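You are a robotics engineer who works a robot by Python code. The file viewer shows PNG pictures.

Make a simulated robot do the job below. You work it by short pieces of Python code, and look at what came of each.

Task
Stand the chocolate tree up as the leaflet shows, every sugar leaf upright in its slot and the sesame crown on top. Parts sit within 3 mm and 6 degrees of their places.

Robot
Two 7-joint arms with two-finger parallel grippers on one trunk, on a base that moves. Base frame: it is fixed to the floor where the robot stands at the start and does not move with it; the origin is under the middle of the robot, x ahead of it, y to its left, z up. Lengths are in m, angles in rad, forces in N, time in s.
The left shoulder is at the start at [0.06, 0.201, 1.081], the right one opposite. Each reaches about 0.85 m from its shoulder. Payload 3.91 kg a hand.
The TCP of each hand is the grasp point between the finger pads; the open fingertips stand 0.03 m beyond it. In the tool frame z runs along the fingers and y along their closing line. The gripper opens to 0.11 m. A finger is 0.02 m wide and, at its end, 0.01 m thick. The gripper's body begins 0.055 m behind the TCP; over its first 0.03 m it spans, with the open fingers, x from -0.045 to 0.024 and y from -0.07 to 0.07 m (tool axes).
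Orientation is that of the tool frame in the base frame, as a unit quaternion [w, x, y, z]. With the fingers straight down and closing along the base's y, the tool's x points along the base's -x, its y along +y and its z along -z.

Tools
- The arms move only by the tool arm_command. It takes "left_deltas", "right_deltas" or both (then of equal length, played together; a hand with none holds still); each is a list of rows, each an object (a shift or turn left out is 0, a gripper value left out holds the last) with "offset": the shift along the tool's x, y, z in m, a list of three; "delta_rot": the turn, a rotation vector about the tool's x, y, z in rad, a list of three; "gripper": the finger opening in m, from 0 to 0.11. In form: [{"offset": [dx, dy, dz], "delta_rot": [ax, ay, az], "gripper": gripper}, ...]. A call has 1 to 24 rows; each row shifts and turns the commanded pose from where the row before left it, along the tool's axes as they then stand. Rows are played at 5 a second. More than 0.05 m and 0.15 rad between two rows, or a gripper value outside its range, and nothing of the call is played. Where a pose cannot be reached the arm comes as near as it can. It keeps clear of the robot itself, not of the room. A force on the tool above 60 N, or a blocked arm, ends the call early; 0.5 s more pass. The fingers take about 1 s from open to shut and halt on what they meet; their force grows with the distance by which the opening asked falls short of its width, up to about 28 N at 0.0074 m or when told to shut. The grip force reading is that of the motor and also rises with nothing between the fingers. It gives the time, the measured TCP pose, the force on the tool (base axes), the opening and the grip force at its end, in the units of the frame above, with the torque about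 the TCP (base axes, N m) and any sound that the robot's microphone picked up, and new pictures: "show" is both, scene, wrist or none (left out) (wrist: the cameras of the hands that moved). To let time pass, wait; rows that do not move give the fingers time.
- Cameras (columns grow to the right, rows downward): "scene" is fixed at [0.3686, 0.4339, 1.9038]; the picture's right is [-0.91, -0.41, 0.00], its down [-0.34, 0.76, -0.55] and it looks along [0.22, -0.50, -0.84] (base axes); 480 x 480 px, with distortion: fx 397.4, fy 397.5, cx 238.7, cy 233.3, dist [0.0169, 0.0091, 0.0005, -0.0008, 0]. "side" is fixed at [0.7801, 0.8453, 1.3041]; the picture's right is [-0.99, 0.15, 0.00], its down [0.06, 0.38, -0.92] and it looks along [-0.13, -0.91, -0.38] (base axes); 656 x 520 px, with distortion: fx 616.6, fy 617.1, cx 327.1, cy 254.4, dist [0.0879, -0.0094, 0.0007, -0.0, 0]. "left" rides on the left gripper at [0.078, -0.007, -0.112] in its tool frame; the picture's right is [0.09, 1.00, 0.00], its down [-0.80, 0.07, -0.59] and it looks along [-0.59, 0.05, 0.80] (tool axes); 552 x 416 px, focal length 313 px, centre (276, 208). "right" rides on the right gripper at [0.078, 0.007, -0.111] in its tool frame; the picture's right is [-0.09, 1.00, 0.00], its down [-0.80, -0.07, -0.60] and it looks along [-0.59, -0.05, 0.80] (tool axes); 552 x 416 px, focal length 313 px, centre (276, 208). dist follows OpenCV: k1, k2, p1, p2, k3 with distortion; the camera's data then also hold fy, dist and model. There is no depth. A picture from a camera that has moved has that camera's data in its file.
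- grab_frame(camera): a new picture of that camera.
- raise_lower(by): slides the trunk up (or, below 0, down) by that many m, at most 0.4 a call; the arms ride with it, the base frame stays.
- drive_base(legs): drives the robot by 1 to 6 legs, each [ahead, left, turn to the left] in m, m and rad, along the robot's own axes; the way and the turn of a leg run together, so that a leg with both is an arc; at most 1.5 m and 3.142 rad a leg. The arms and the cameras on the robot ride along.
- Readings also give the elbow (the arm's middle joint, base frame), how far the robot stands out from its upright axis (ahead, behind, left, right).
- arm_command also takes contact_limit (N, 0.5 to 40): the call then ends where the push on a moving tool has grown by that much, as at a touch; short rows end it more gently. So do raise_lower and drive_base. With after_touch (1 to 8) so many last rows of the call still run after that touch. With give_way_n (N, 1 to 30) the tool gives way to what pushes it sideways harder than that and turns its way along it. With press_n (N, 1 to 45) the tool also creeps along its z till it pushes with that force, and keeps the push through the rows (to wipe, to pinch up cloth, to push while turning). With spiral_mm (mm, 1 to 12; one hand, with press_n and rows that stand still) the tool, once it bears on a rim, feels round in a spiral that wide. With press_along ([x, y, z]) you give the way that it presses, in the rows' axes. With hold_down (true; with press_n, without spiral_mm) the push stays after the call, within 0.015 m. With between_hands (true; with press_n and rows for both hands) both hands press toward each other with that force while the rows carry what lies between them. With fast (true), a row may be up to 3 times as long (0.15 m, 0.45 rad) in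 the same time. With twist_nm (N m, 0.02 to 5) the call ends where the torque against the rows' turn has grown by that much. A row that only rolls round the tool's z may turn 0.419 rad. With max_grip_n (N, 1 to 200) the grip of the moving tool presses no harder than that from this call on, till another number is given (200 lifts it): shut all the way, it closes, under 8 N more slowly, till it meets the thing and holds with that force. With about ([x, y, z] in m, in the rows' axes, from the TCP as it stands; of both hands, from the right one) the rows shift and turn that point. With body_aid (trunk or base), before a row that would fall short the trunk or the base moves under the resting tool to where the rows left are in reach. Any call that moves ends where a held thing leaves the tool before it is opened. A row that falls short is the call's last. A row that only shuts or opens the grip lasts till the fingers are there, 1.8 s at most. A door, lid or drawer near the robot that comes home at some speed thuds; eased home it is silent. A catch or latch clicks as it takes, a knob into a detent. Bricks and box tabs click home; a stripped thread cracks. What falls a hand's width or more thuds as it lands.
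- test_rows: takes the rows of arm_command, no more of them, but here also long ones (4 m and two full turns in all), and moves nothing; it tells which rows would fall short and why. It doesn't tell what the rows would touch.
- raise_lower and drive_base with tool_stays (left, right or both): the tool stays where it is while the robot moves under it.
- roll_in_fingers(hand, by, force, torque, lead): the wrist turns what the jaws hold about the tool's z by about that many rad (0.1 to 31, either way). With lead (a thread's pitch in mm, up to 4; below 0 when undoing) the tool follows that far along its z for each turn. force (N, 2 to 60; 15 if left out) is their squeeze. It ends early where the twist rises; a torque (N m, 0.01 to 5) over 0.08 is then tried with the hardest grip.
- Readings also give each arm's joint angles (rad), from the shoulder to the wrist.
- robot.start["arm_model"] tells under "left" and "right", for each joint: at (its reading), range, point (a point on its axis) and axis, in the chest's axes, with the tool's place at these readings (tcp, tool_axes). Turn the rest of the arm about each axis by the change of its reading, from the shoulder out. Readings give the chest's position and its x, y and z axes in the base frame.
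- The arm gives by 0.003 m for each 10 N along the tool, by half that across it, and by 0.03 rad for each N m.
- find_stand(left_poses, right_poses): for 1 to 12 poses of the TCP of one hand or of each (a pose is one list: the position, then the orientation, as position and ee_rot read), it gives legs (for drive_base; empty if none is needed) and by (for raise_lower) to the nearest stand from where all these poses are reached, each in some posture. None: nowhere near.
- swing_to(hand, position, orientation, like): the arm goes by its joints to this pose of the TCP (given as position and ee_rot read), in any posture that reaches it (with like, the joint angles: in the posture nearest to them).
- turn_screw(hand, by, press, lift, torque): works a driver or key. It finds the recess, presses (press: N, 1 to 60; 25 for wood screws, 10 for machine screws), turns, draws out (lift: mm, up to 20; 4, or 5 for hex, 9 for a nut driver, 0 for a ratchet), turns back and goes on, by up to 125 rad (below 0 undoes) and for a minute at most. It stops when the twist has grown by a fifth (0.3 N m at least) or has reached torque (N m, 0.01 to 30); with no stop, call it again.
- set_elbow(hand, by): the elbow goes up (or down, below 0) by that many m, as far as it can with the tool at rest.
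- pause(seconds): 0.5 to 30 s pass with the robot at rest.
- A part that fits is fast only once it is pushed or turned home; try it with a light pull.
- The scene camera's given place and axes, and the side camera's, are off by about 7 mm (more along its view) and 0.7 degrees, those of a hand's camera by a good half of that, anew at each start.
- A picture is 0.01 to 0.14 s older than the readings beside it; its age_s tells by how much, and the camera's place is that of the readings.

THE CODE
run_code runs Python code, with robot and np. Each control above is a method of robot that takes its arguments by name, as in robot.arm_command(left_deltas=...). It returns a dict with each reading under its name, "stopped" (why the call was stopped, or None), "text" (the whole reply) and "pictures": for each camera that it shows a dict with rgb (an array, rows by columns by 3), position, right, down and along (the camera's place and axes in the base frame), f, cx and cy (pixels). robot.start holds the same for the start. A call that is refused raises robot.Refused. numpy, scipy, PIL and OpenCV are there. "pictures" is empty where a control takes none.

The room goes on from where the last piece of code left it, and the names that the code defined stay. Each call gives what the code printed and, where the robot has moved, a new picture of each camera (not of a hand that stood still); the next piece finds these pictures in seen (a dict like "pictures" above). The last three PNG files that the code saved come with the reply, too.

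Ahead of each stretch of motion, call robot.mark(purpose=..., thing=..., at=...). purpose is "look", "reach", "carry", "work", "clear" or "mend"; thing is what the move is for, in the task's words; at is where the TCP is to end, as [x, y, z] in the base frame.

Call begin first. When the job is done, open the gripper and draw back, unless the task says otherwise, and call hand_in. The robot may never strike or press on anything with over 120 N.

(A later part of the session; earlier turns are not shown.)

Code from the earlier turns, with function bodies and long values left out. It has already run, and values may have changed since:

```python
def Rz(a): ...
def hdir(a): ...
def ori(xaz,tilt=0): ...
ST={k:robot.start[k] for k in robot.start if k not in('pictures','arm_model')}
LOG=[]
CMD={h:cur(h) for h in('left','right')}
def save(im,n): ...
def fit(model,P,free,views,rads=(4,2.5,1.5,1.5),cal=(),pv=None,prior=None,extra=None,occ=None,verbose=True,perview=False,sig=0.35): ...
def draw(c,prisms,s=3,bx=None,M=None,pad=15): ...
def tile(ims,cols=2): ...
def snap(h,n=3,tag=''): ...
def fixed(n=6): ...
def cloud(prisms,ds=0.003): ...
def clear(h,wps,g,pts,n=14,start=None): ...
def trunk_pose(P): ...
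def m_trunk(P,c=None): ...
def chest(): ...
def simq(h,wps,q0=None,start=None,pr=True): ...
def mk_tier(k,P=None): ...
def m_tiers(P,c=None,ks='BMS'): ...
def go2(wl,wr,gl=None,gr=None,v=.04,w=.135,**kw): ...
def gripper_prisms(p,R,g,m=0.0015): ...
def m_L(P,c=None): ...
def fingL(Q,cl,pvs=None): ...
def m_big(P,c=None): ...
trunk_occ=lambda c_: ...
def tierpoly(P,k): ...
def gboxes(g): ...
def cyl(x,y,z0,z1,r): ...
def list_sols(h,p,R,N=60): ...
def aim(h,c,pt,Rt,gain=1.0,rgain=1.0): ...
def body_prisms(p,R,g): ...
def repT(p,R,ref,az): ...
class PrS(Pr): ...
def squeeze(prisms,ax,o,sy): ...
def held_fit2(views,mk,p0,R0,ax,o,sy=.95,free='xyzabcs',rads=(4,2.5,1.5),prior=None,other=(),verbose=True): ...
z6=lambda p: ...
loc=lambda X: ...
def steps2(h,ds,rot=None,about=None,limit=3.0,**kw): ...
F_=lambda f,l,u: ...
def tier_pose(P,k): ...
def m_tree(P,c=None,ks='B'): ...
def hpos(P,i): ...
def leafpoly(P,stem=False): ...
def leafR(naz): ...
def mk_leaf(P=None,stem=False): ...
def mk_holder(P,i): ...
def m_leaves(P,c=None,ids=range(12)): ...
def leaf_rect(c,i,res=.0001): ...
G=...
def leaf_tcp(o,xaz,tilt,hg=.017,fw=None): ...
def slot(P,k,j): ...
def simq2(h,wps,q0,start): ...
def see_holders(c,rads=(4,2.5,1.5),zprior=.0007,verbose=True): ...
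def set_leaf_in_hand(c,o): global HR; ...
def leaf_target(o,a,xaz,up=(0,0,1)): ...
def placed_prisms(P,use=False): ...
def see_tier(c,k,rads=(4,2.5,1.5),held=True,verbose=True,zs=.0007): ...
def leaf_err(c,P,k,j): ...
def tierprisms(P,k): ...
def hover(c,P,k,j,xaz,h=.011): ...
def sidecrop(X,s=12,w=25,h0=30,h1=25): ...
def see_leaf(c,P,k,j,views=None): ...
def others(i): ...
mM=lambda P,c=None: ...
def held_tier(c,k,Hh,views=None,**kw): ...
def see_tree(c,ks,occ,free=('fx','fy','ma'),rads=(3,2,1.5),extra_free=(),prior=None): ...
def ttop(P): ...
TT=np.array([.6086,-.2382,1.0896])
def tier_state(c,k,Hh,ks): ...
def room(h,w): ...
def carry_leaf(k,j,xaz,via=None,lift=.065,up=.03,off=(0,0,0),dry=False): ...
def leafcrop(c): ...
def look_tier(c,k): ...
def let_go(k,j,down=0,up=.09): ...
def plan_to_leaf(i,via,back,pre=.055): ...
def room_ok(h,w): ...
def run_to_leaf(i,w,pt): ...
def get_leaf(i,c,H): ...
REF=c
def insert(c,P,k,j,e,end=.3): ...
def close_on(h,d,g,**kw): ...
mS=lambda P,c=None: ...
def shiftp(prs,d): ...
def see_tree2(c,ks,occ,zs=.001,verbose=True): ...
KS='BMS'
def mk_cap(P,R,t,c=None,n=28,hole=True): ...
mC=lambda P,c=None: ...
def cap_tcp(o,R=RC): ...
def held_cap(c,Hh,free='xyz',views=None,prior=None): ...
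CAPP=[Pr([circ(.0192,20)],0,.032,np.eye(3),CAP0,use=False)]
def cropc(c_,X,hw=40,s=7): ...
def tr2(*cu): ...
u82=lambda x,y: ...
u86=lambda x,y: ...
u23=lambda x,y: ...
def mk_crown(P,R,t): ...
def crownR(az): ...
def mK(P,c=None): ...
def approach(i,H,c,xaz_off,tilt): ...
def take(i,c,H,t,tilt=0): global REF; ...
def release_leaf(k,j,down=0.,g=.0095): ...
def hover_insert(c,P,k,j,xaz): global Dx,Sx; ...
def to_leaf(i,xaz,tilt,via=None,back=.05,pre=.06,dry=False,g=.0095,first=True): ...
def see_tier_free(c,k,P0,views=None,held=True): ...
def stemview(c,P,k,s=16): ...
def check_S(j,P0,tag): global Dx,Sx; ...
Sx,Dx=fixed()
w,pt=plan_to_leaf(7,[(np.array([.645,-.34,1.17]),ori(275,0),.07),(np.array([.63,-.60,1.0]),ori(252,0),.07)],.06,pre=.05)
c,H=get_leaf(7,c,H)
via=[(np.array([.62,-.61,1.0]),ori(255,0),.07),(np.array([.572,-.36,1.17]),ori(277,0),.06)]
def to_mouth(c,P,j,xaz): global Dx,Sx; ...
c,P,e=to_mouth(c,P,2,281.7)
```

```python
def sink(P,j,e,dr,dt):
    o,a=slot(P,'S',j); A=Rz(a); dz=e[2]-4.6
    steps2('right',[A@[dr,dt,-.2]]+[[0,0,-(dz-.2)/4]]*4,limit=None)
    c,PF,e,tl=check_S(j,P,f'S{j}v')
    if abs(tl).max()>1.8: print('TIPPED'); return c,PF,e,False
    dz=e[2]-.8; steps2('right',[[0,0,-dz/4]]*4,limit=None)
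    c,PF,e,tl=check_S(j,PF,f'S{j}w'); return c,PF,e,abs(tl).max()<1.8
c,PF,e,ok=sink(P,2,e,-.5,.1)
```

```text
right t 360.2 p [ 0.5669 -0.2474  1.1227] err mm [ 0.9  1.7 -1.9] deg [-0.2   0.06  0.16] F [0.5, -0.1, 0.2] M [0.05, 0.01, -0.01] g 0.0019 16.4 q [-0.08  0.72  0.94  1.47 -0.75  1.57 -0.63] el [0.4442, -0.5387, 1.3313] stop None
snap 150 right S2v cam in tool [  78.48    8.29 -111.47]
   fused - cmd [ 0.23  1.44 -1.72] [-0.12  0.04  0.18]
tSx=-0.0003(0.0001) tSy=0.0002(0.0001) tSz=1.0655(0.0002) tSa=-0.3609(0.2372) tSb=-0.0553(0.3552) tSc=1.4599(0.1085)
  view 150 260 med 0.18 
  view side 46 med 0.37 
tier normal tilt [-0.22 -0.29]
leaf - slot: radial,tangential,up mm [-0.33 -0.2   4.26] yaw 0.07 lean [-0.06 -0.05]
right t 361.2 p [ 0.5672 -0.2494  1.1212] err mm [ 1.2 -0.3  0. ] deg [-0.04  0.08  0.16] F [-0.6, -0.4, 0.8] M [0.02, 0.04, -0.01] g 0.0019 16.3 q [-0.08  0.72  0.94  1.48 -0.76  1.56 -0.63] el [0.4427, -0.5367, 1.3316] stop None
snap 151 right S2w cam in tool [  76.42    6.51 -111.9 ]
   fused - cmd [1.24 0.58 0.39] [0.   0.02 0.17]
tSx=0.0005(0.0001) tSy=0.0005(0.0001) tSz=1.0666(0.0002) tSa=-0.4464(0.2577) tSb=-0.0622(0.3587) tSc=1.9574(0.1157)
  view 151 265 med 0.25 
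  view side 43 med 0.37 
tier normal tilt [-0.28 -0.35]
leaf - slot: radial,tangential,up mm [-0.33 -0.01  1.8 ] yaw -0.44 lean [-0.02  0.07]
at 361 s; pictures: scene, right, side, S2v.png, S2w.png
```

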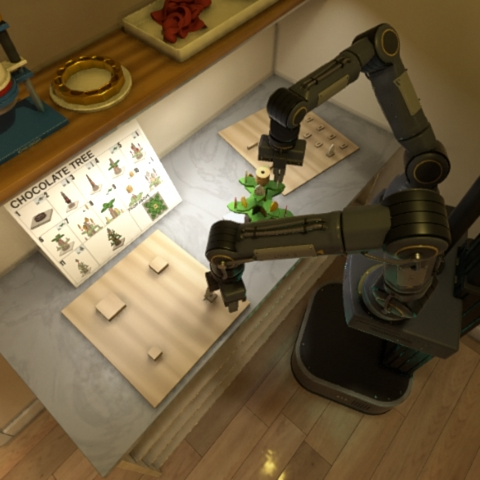

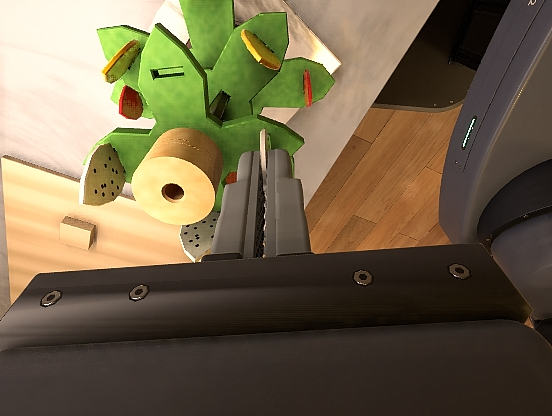

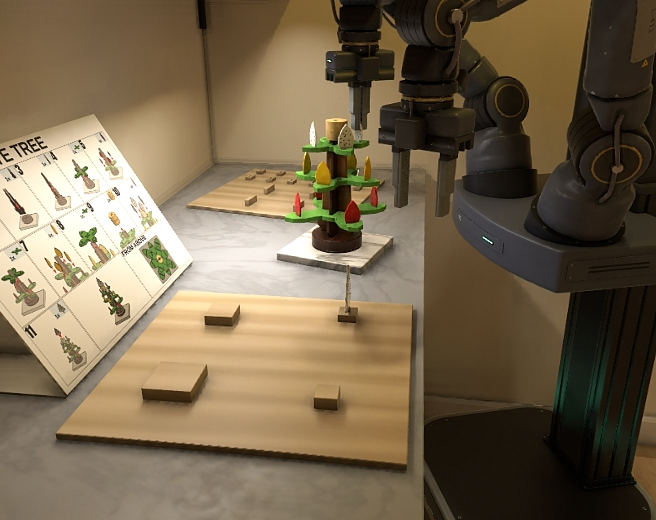

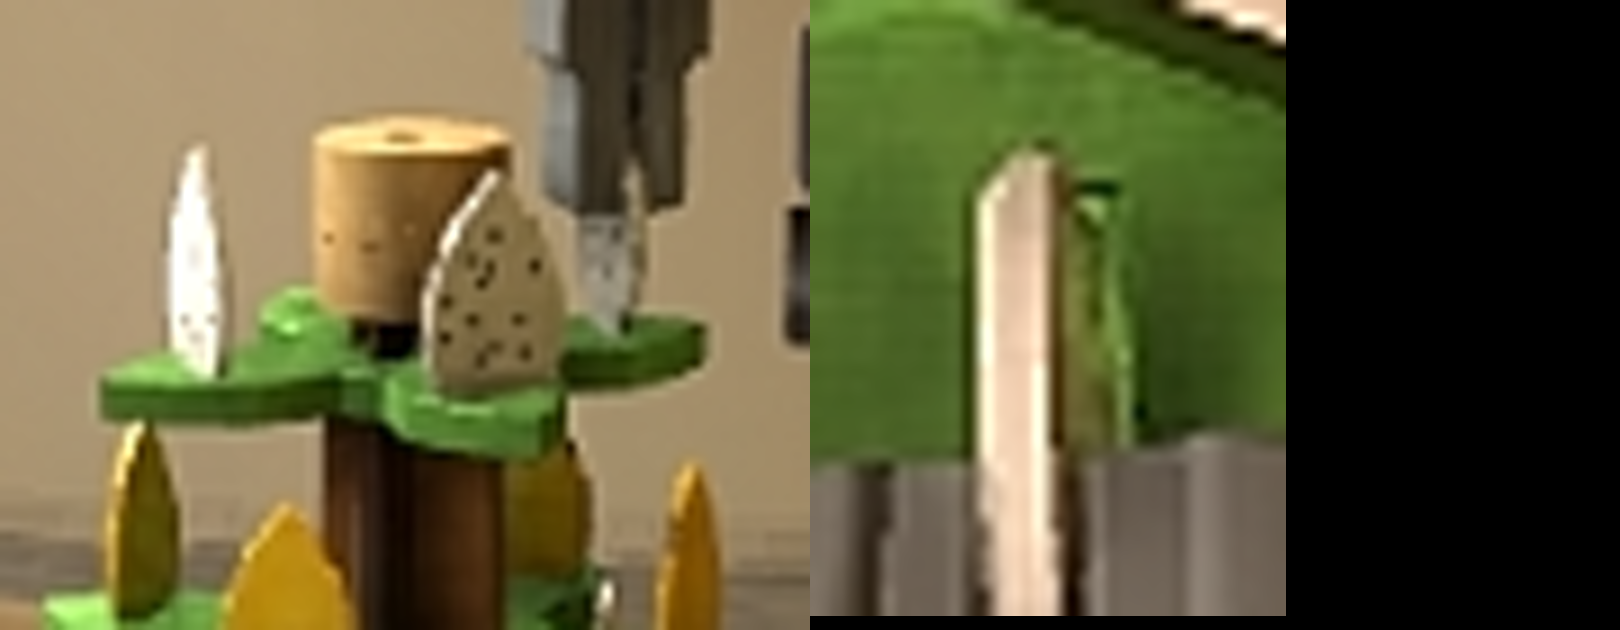

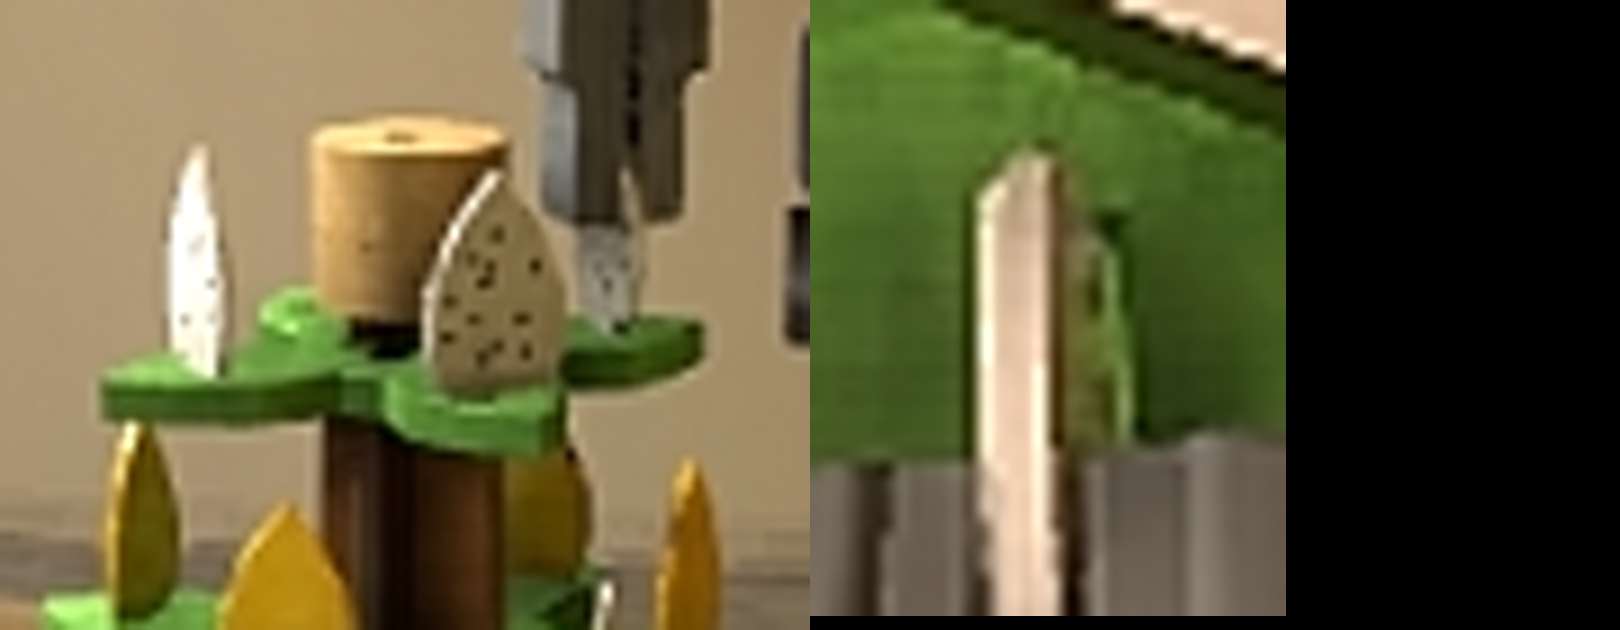

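```python
G['tSc']=1.9
c,P=let_go('S',2,down=.9,up=.06)
Sx,Dx=fixed(); Dx['pv']=None
PF=see_tier_free(c,'S',P,[c,Dx],held=False)
save(tile([sidecrop(TT,9,45,25,45),draw(c,tierprisms(PF,'S')+placed_prisms(PF,True)[-3:]+CAPP,3,bx=(60,10,330,220))],2),'s2.png')
w,pt=plan_to_leaf(5,[(np.array([.548,-.35,1.165]),ori(272,0),.07)],.06,pre=.05)
```

```text
right t 362.3 p [ 0.5672 -0.2476  1.1193] err mm [ 1.2  1.5 -1. ] deg [-0.13  0.15  0.16] F [-0.3, 0.1, 0.4] M [-0.02, 0.01, 0.02] g 0.0098 0.0 q [-0.08  0.72  0.93  1.48 -0.76  1.56 -0.63] el [0.4403, -0.5377, 1.3279] stop None
snap 152 right S2o cam in tool [  78.42    4.86 -110.39]
   fused - cmd [ 2.18  1.5  -1.42] [-0.14  0.15  0.16]
tSx=0.0004(0.0001) tSy=0.0013(0.0001) tSz=1.0658(0.0002) tSa=-0.0879(0.1750) tSb=-0.0397(0.2214) tSc=2.1555(0.0864)
  view 152 270 med 0.21 
hx=0.0004(0.0005) hz=-0.0002(0.0002) ha=-0.8489(0.3611) hc=0.0097(0.8720)
  view 152 53 med 0.45 
leaf lean radial,tangential deg [-0.85 -0.01] offset [-0.22  0.42  0.  ]
tSx=0.0004(0.0001) tSy=0.0012(0.0001) tSz=1.0659(0.0002) tSa=-0.2559(0.2406) tSb=-0.0930(0.3489) tSc=2.1502(0.1092)
  view 152 273 med 0.2 
  view side 47 med 0.28 
clear mm [  3  17  40  57  80 101 118 136 153 150 112  80  51  30] worst box 10
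end [ 0.98  0.3   0.59  2.14 -0.75  0.75 -0.88] margin 0.32 elbow t -0.55..-0.38 z 1.33 err 0.0002 14
room: wall 0.14 shelf 0.17
14 rows
every row is in reach
at 362 s; pictures: scene, right, side, s2.png
```

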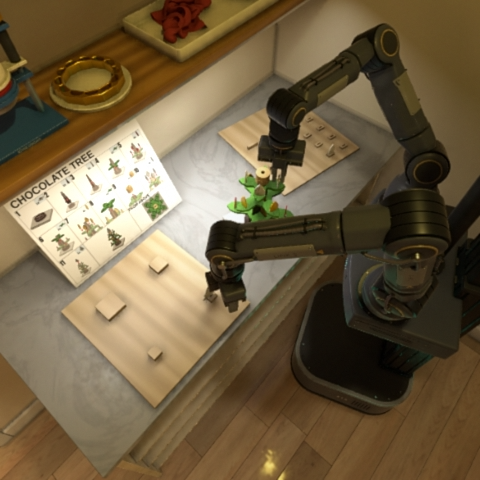

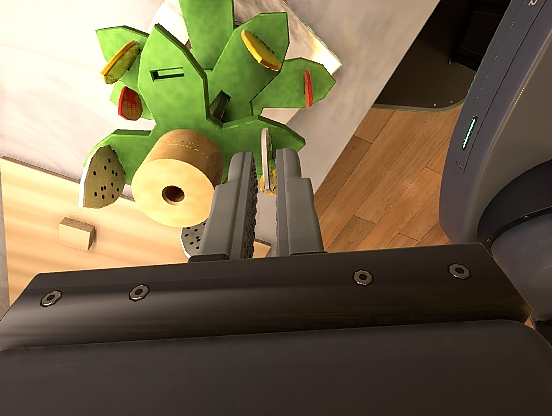

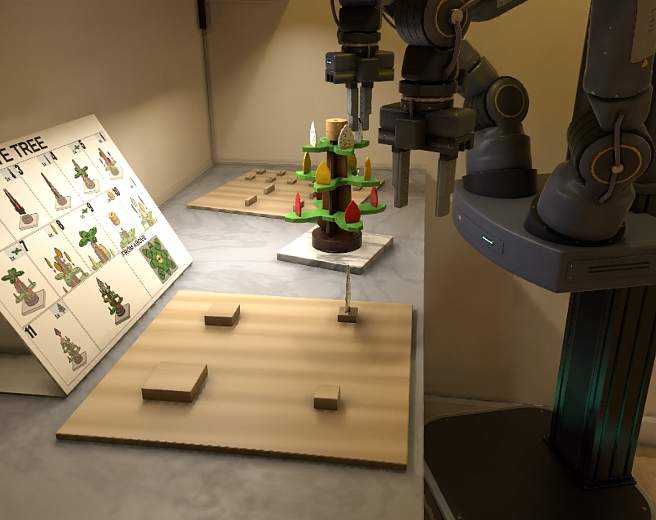

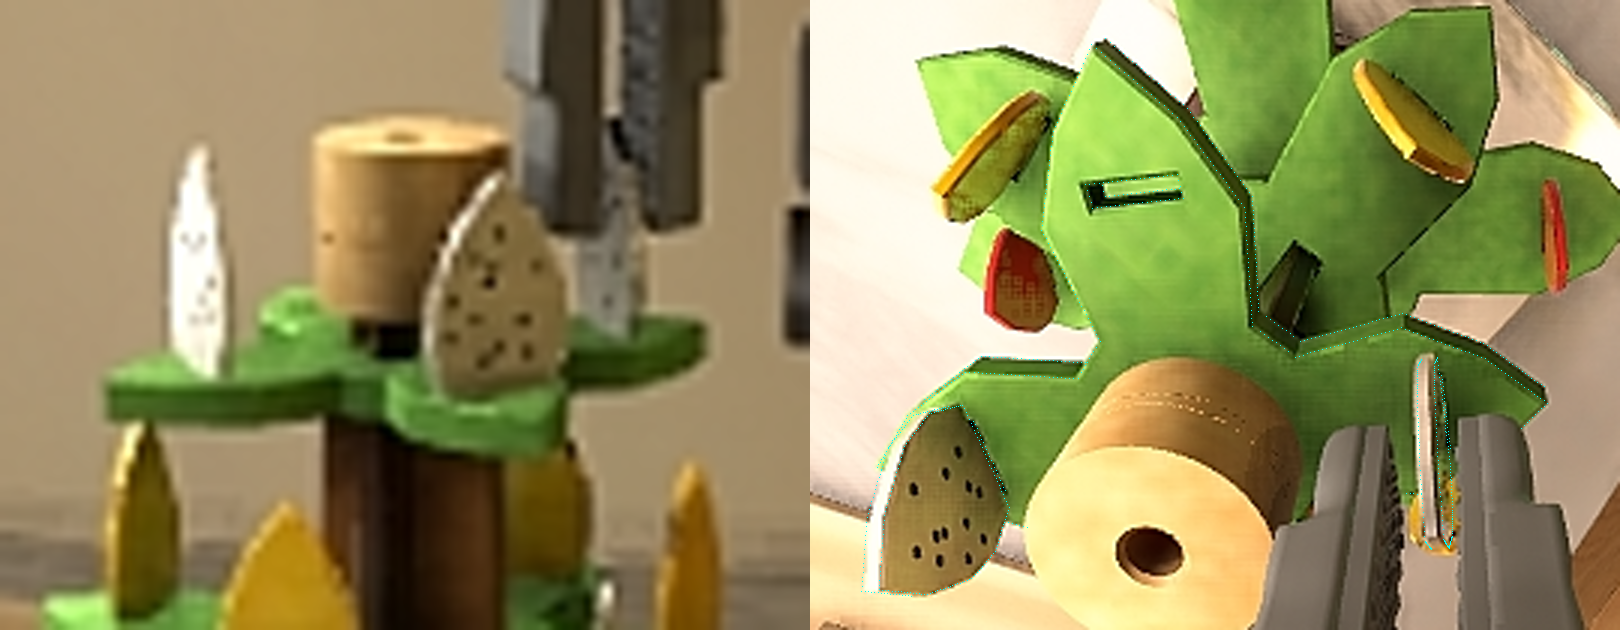

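```python
G['tSc']=2.15
c,H=run_to_leaf(5,w,pt)
c,H=get_leaf(5,c,H)
via=[(np.array([.585,-.37,1.175]),ori(203,0),.06)]
carry_leaf('S',3,191.7,via,lift=.055,up=.035,off=hdir(260)*.006,dry=True)
```

```text
right t 366.2 p [ 0.4966 -0.6185  0.9741] err mm [ 3.3  0.7 -2.1] deg [-0.02  0.26  0.41] F [-0.2, 0.1, -0.3] M [0.0, 0.01, 0.04] g 0.0195 0.1 q [ 0.99  0.17  0.65  2.09 -0.58  0.87 -1.02] el [0.2575, -0.6335, 1.3838] stop None
snap 153 right h5pre cam in tool [  78.21    6.44 -111.19]
   fused - cmd [ 3.36  0.67 -2.12] [0.03 0.29 0.38]
dux=0.0006(0.0001) duy=0.0011(0.0001) dz=0.0009(0.0001) dan=0.0197(0.0417)
  view 153 414 med 0.21 
[0.0011 0.0007 0.0009]
right t 367.5 p [ 0.4942 -0.6184  0.9285] err mm [ 3.2  0.8 -0.8] deg [-0.11  0.07  0.26] F [-0.1, -0.5, 0.5] M [-0.03, 0.02, -0.01] g 0.0195 0.1 q [ 1.    0.3   0.62  2.14 -0.76  0.76 -0.86] el [0.2831, -0.6634, 1.3601] stop None
snap 154 right h5at cam in tool [  77.57    5.87 -110.5 ]
   fused - cmd [ 3.73  0.89 -1.1 ] [-0.11  0.01  0.32]
dux=0.0002(0.0001) duy=0.0008(0.0001) dz=0.0007(0.0001) dan=0.0980(0.0393)
  view 154 437 med 0.24 
leaf mid in tool mm [ 0.93  0.67 31.23]
right t 368.6 p [ 0.4942 -0.62    0.9273] err mm [ 4.2 -0.3 -0.7] deg [-0.11  0.07  0.26] F [-0.2, -0.8, 2.6] M [0.0, 0.0, -0.02] g 0.0021 16.8 q [ 1.    0.3   0.62  2.14 -0.76  0.76 -0.86] el [0.2831, -0.6634, 1.3601] stop None
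mean F [-0.07, -0.03, 0.08]
snap 155 right h5g cam in tool [  77.61    6.99 -110.51]
   fused - cmd [ 4.22  0.08 -1.05] [-0.06  0.07  0.24]
dux=0.0010(0.0001) duy=0.0006(0.0001) dz=0.0012(0.0001) dan=0.0594(0.0431)
  view 155 379 med 0.23 
leaf mid in tool mm [-0.37  0.08 29.62]
held [-0.36  0.05 51.62]
clear mm [ 24  60  91 116 146 174 159 144 122 104  90  62  33  12] worst box 7
room: wall 0.139 shelf 0.125
end [-0.08  0.7   0.78  1.33 -0.71  1.57  0.71] margin 0.36 elbow t -0.55..-0.39 z 1.33 err 0.0001 14
leaf clearance [ 23  31  39  46  70 111 156 169 146 115  90  80  70  61  52  44  38]
14 rows
every row is in reach
at 369 s; pictures: scene, right, side, a.png
```

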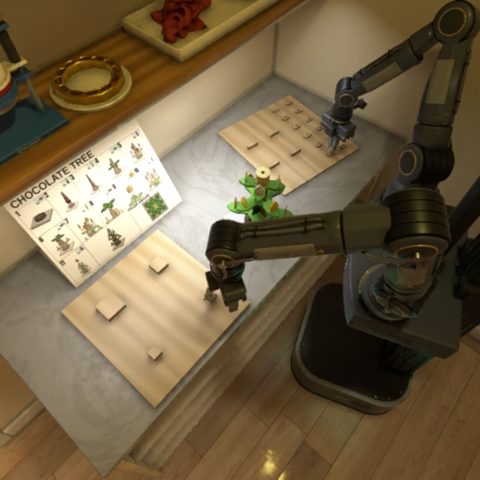

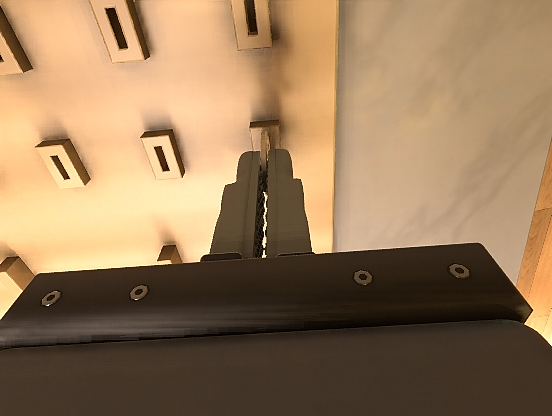

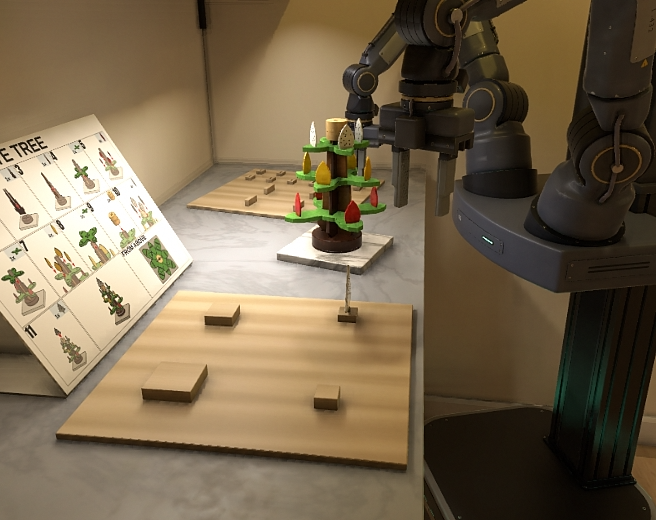

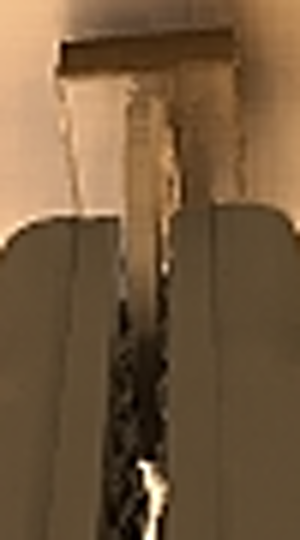

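```python
c=carry_leaf('S',3,191.7,via,lift=.055,up=.035,off=hdir(260)*.006); P=see_tier(c,'S')
c,P,e=to_mouth(c,P,3,191.7)
```

```text
clear mm [ 24  60  91 116 146 174 159 144 122 104  90  62  33  12] worst box 7
room: wall 0.139 shelf 0.125
end [-0.08  0.7   0.78  1.33 -0.71  1.57  0.71] margin 0.36 elbow t -0.55..-0.39 z 1.33 err 0.0001 14
leaf clearance [ 23  31  39  46  70 111 156 169 146 115  90  80  70  61  52  44  38]
right t 371.9 p [ 0.6193 -0.2824  1.1607] err mm [ 1.   3.8 -3.1] deg [-0.28  0.34  0.37] F [-0.3, 0.0, 0.2] M [0.02, -0.01, 0.0] g 0.0017 16.4 q [-0.12  0.68  0.77  1.25 -0.68  1.66  0.68] el [0.4306, -0.5312, 1.3407] stop None
snap 156 right S3a cam in tool [  78.17    6.3  -112.32]
   fused - cmd [ 0.91  3.73 -2.6 ] [-0.2   0.37  0.36]
tSx=0.0008(0.0001) tSy=0.0006(0.0001) tSz=1.0663(0.0003) tSa=-0.0632(0.2053) tSb=-0.0574(0.2219) tSc=2.1844(0.0866)
  view 156 221 med 0.21 
right t 373.3 p [ 0.62   -0.2836  1.1342] err mm [ 0.8  1.1 -0.9] deg [-0.17  0.06  0.34] F [-0.3, 0.2, -0.7] M [-0.03, -0.03, 0.0] g 0.0017 16.8 q [-0.1   0.68  0.75  1.33 -0.7   1.57  0.7 ] el [0.4316, -0.5348, 1.3376] stop None
snap 157 right S3h cam in tool [  78.24    8.31 -110.07]
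   fused - cmd [ 0.64  1.86 -1.34] [-0.14 -0.    0.3 ]
tSx=0.0008(0.0001) tSy=-0.0002(0.0001) tSz=1.0662(0.0002) tSa=-0.0915(0.1827) tSb=-0.0315(0.2182) tSc=2.2562(0.0677)
  view 157 259 med 0.19 
leaf - slot: radial,tangential,up mm [ 1.23  0.17 15.29] yaw -0.13 lean [-0.03 -0.38]
right t 374.3 p [ 0.6174 -0.2834  1.1275] err mm [-1.4  0.1 -1.5] deg [-0.17  0.06  0.34] F [0.1, 0.4, -0.5] M [0.02, 0.0, 0.01] g 0.0017 16.2 q [-0.09  0.68  0.75  1.35 -0.7   1.55  0.71] el [0.4308, -0.5394, 1.3372] stop None
snap 158 right S3m cam in tool [  75.2     8.49 -110.66]
   fused - cmd [-0.14  1.26 -1.71] [-0.15  0.04  0.3 ]
tSx=0.0001(0.0001) tSy=-0.0004(0.0001) tSz=1.0660(0.0002) tSa=-0.1502(0.1846) tSb=0.0170(0.2143) tSc=2.1922(0.0715)
  view 158 245 med 0.24 
leaf - slot: radial,tangential,up mm [ 0.66 -0.21  9.09] yaw -0.07 lean [-0.03 -0.33]
at 374 s; pictures: scene, right, side, S3m.png
```

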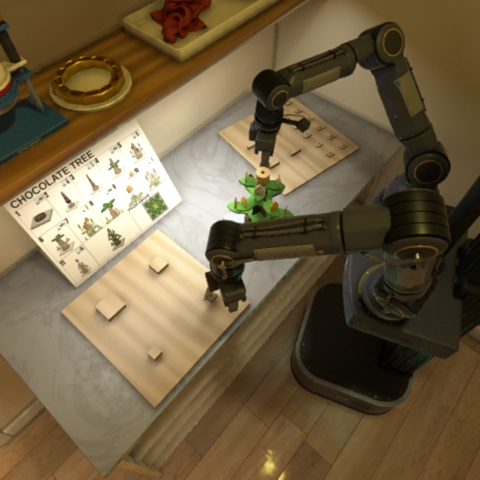

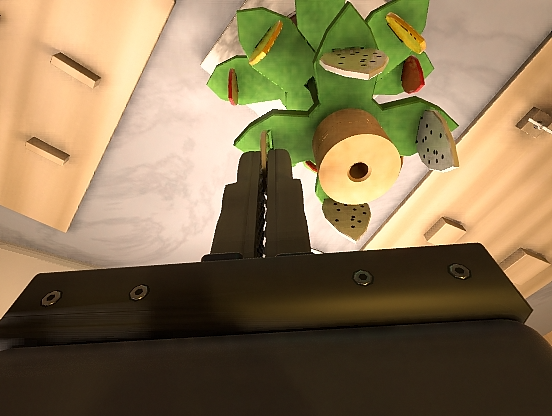

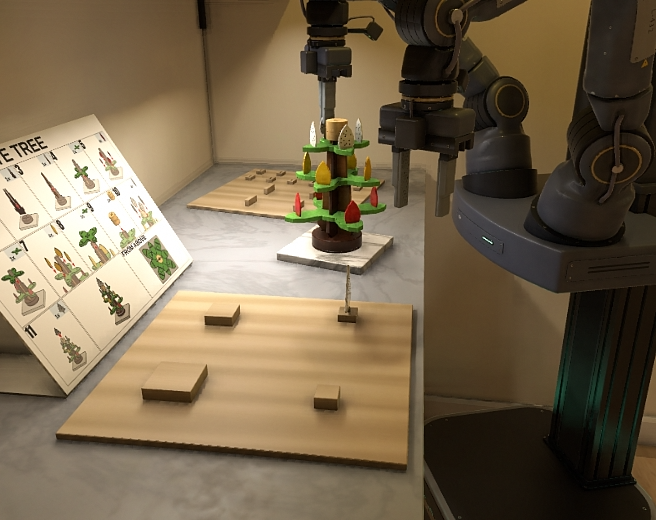

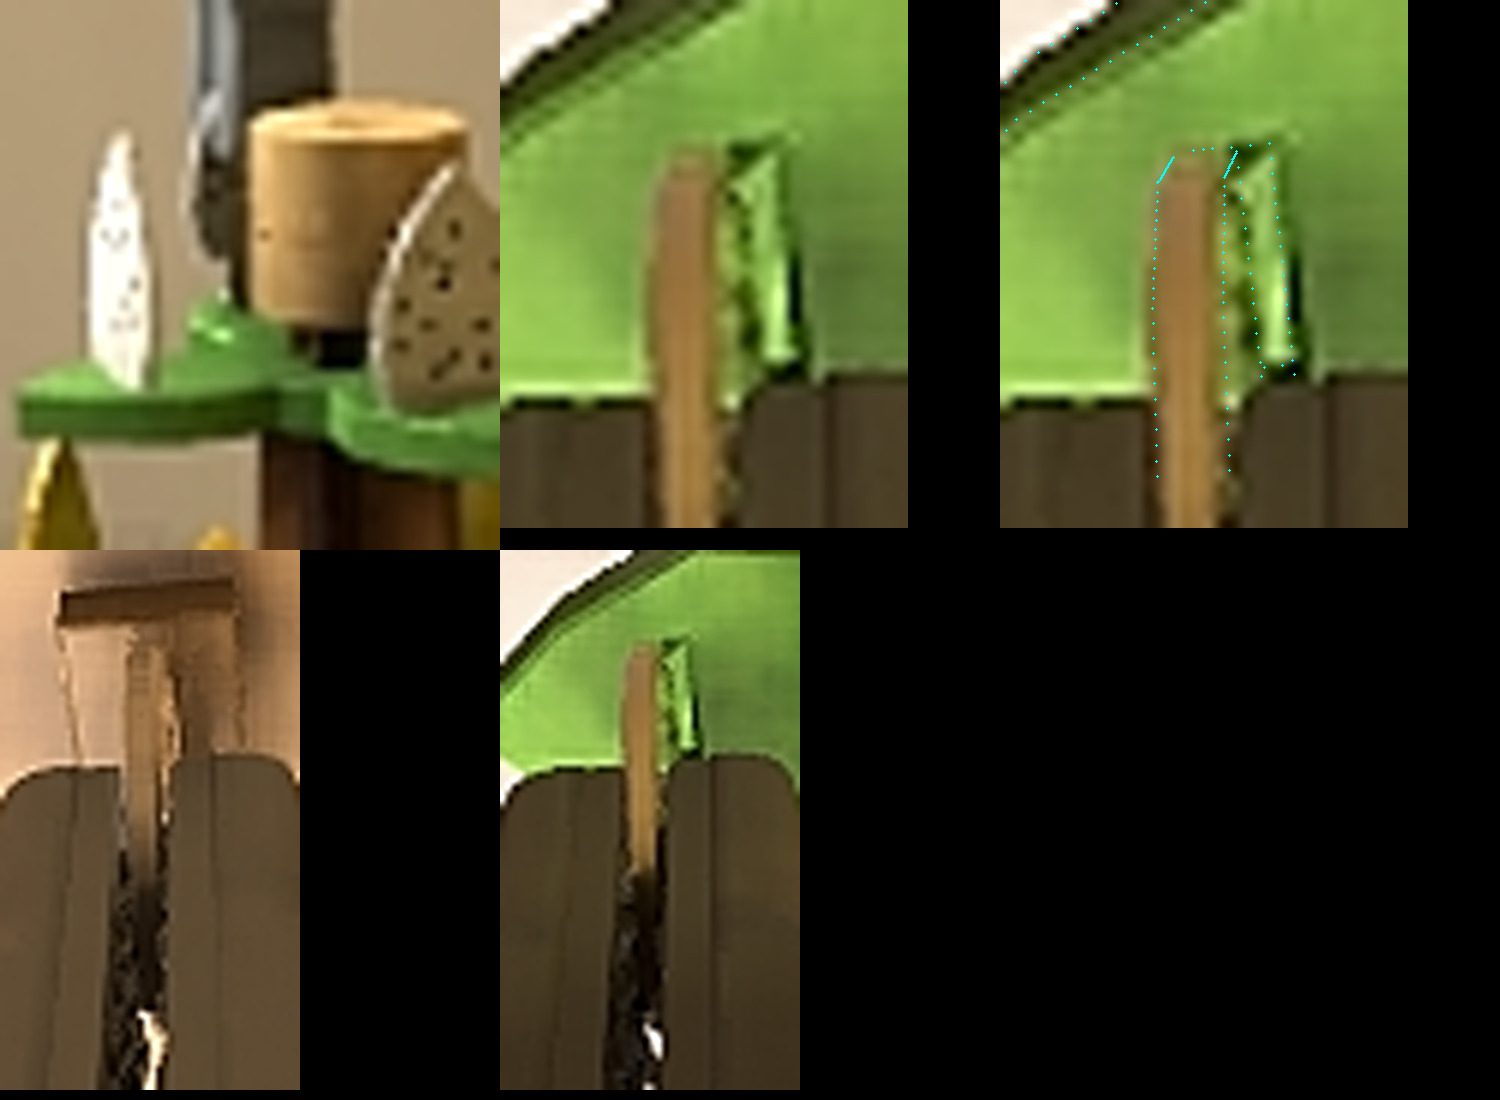

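```python
c,PF,e,ok=sink(P,3,e,-.85,0)
```

```text
right t 375.6 p [ 0.6194 -0.2816  1.1227] err mm [ 0.8  1.1 -1.8] deg [-0.17  0.06  0.34] F [0.1, -0.5, 0.1] M [-0.02, 0.02, 0.02] g 0.0017 16.1 q [-0.09  0.69  0.75  1.35 -0.7   1.54  0.71] el [0.4363, -0.5362, 1.337] stop None
snap 159 right S3v cam in tool [  77.16    7.22 -111.47]
   fused - cmd [ 1.26  1.56 -1.6 ] [-0.1   0.04  0.34]
tSx=0.0012(0.0001) tSy=0.0000(0.0001) tSz=1.0662(0.0002) tSa=-0.2351(0.2391) tSb=0.0903(0.3465) tSc=2.2738(0.0735)
  view 159 252 med 0.14 
  view side 43 med 0.43 
tier normal tilt [-0.1   0.23]
leaf - slot: radial,tangential,up mm [-0.65  0.15  4.52] yaw -0.11 lean [ 0.02 -0.35]
right t 376.7 p [ 0.62   -0.2813  1.1191] err mm [ 1.4  1.4 -1.6] deg [-0.17  0.06  0.34] F [-0.1, -0.4, 0.4] M [-0.03, 0.03, 0.0] g 0.0017 16.5 q [-0.09  0.69  0.74  1.36 -0.7   1.53  0.71] el [0.4363, -0.5362, 1.337] stop None
snap 160 right S3w cam in tool [  76.63    7.3  -111.46]
   fused - cmd [ 2.11  1.87 -1.49] [-0.13  0.04  0.33]
tSx=0.0014(0.0001) tSy=0.0004(0.0001) tSz=1.0662(0.0002) tSa=-0.3929(0.2427) tSb=0.1067(0.3294) tSc=2.3546(0.0692)
  view 160 244 med 0.17 
  view side 43 med 0.36 
tier normal tilt [-0.2   0.36]
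leaf - slot: radial,tangential,up mm [-0.65  0.51  0.78] yaw -0.21 lean [-0.01 -0.34]
at 377 s; pictures: scene, right, side, S3v.png, S3w.png
```

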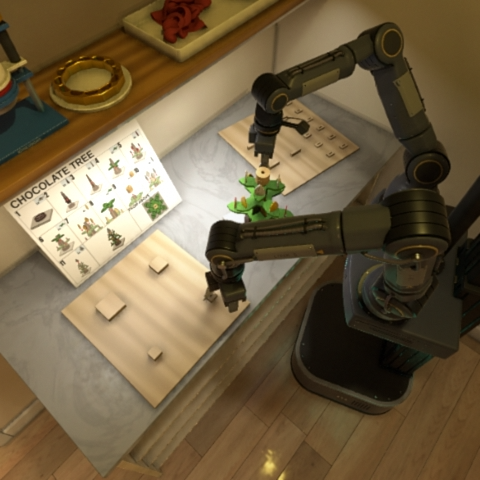

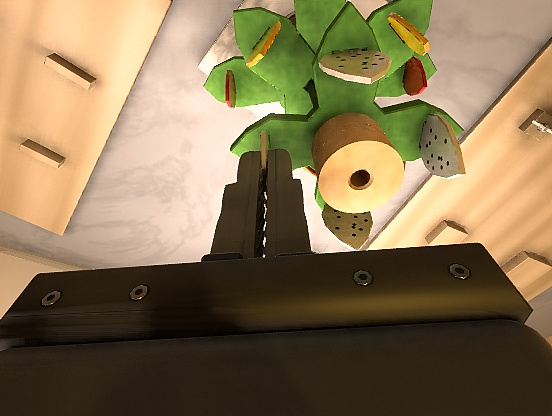

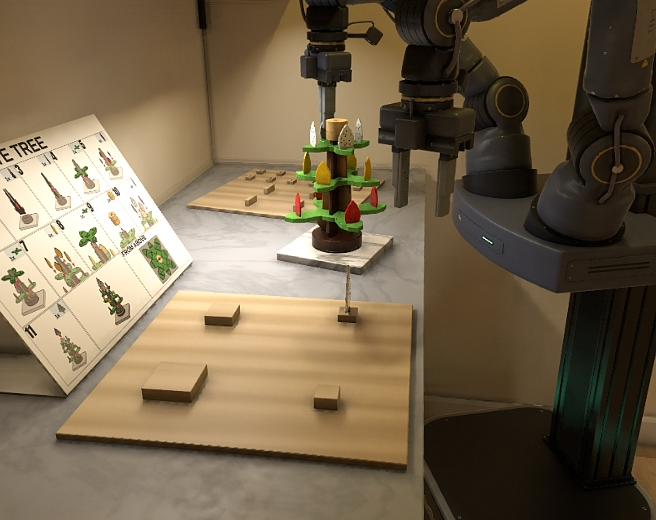

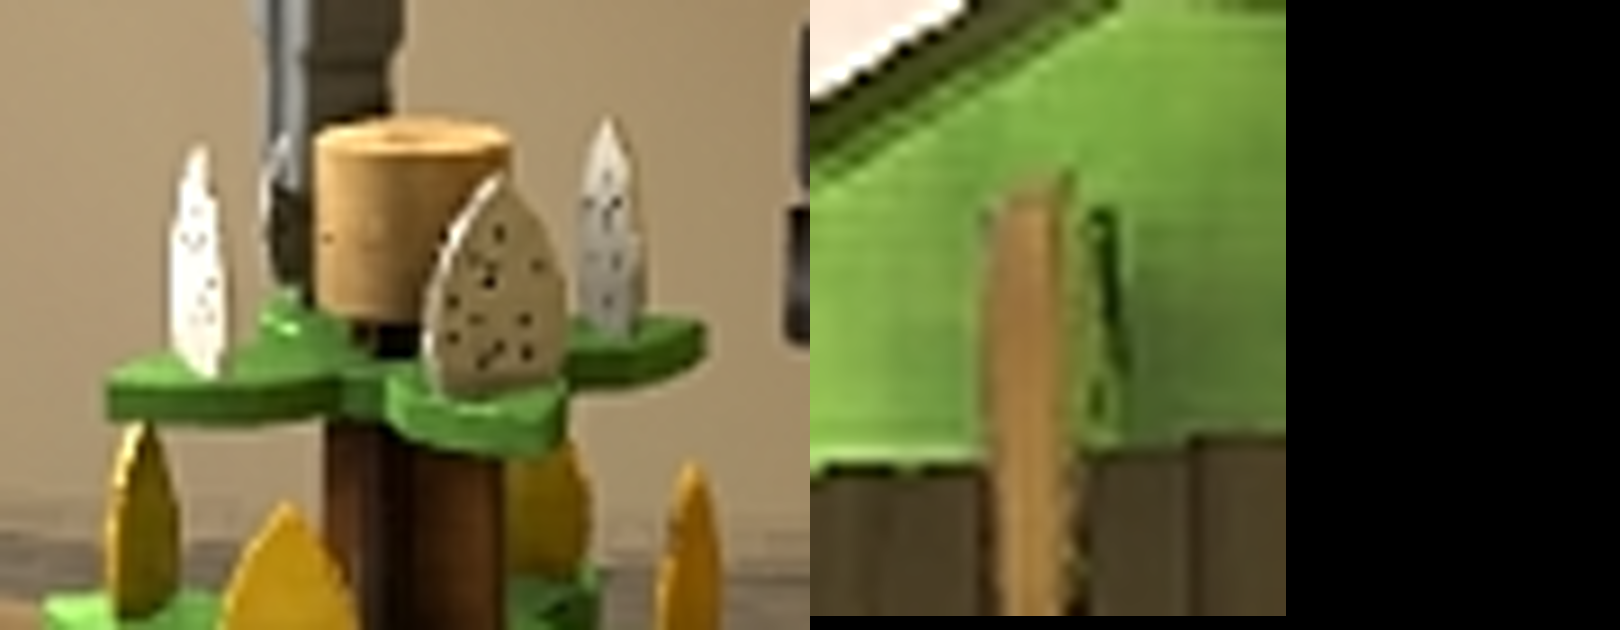

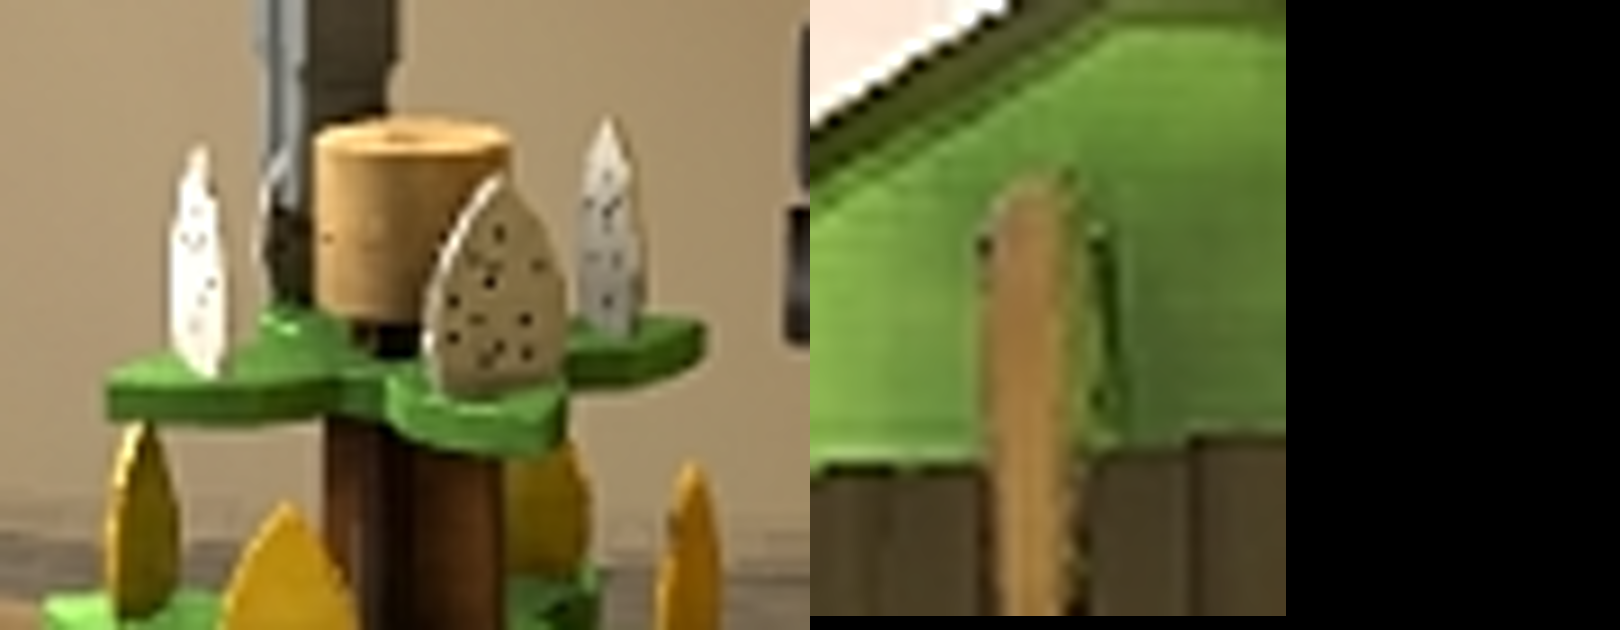

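```python
o,a=slot(PF,'S',3); A=Rz(a)
robot.mark(purpose='work',thing='white sugar leaf',at=(CMD['right'][0]+A@[0,-.0025,0]).tolist())
steps2('right',[A@[.15,-1.0,0],A@[.15,-.9,0],A@[0,-.6,-.2]],rot=[0,0,-1.7],limit=None)
c,PF,e,tl=check_S(3,PF,'S3x')
```

```text
right t 377.6 p [ 0.6171 -0.2816  1.1215] err mm [0.9 2.  1. ] deg [-0.16  0.06  0.66] F [0.4, -0.5, 0.0] M [-0.02, 0.02, 0.0] g 0.0017 16.6 q [-0.09  0.68  0.74  1.37 -0.7   1.53  0.74] el [0.4321, -0.538, 1.3357] stop None
snap 161 right S3x cam in tool [  77.67    7.07 -108.67]
   fused - cmd [ 1.15  2.14 -0.27] [-0.19  0.02  0.67]
tSx=0.0003(0.0001) tSy=-0.0001(0.0001) tSz=1.0664(0.0002) tSa=-0.1068(0.2455) tSb=-0.1240(0.3626) tSc=0.6242(0.0738)
  view 161 246 med 0.17 
  view side 44 med 0.45 
tier normal tilt [-0.16 -0.01]
leaf - slot: radial,tangential,up mm [-0.24 -0.44  1.64] yaw 0.17 lean [-0.07 -0.35]
at 378 s; pictures: scene, side, S3x.png
```

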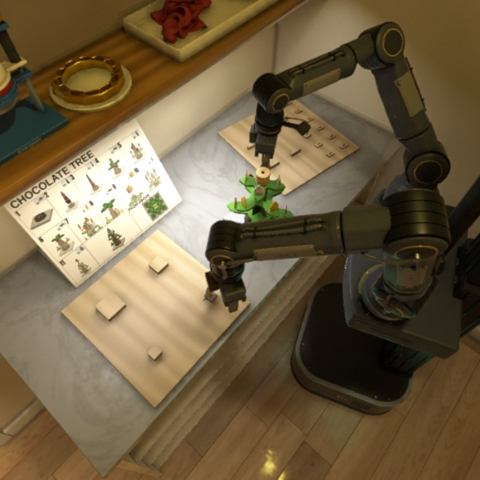

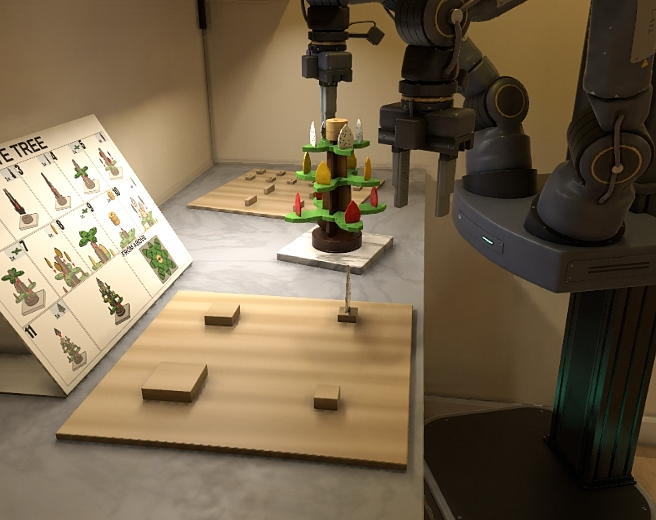

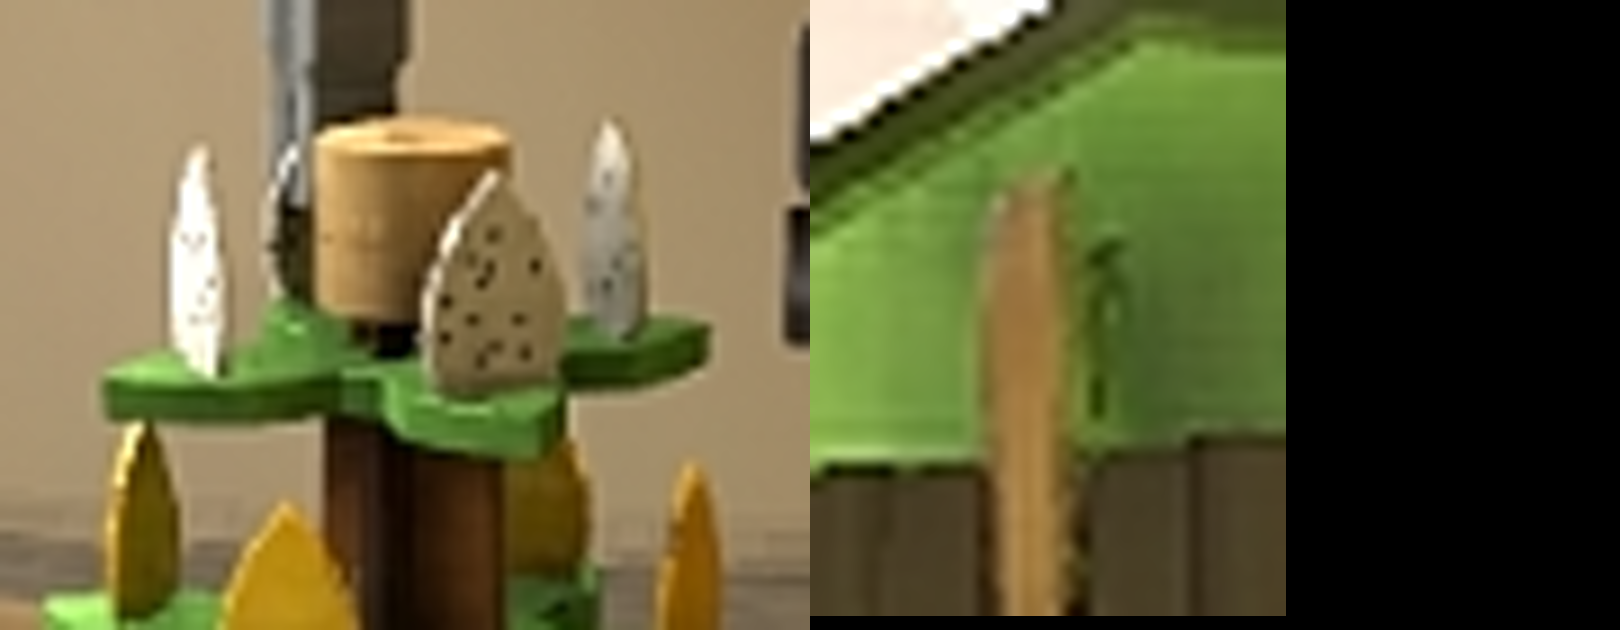

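```python
G['tSc']=.6; G['tSx']=0.; G['tSy']=0.
c,P=let_go('S',3,down=.9,up=.06)
Sx,Dx=fixed(); Dx['pv']=None
save(tile([sidecrop(TT,9,45,25,45),draw(c,tierprisms(P,'S')+placed_prisms(P,True)[-4:]+CAPP,3,bx=(210,10,480,250))],2),'s3.png')
p0,R0=CMD['right']
wr=[(p0+[0,0,.06],R0,.03),(np.array([.57,-.52,1.17]),ori(215,0))]
obs=cloud(m_tree(G,ks=KS)+placed_prisms(G)+CAPP); clear('right',wr,.0095,obs); room('right',wr); print(simq2('right',wr,ST['right_joint angles'],CMD['right'])[1])
KH=.031
def crown_tcp(P): 
    R=ori(P['Ka']+180,0); return np.array([P['Kx'],P['Ky'],P['Kz']+KH+.03]),R
pk,RK=crown_tcp(G)
wl=[(pk+[-.012,.006,.085],ori(250,0),.04),(pk+[0,0,.055],RK)]
clear('left',wl+[(pk,RK)],.024,np.vstack([obs,cloud(mK(G))])); print(simq2('left',wl+[(pk,RK)],ST['left_joint angles'],CMD['left'])[1])
cl=LOG[129]; cl['pv']=None; P_=fit(mK,G,['Kx','Ky','Ka'],[cl],rads=(3,2,1.5))
```

```text
right t 378.5 p [ 0.617  -0.2817  1.1184] err mm [ 0.8  1.9 -1.2] deg [-0.16  0.07  0.21] F [-1.0, 0.3, 0.3] M [-0.05, 0.01, 0.0] g 0.01 0.1 q [-0.08  0.69  0.76  1.38 -0.71  1.53  0.75] el [0.4355, -0.5387, 1.3327] stop None
snap 162 right S3o cam in tool [  77.33    6.78 -111.37]
   fused - cmd [ 1.08  1.97 -1.23] [-0.15  0.1   0.2 ]
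tSx=0.0002(0.0001) tSy=0.0004(0.0001) tSz=1.0658(0.0002) tSa=-0.0552(0.1759) tSb=-0.0711(0.2187) tSc=-0.0372(0.0651)
  view 162 257 med 0.17 
hx=-0.0006(0.0008) hz=-0.0000(0.0002) ha=0.2240(0.3082) hc=0.1796(0.9669)
  view 162 59 med 0.41 
leaf lean radial,tangential deg [ 0.22 -0.18] offset [-0.03 -0.56  0.  ]
clear mm [  1   3  23  39  44  58  74  91 110 132 151 169 186 206] worst box 7
room: wall 0.271 shelf 0.102
end [ 0.64  0.18  0.87  1.58 -0.48  1.54 -0.29] margin 0.34 elbow t -0.51..-0.39 z 1.34 err 0.0002
clear mm [115 105  95  85  75  66  58  50  40  27  14  11  11  11] worst box 10
end [-0.27  0.72 -0.62  1.56  0.06  0.89  0.98] margin 0.82 elbow t 0.08..0.10 z 1.34 err 0.0001
Kx=0.6382(0.0002) Ky=0.0459(0.0002) Ka=73.5473(0.4641)
  view 129 89 med 0.21
at 379 s; pictures: scene, right, side, s3.png
```

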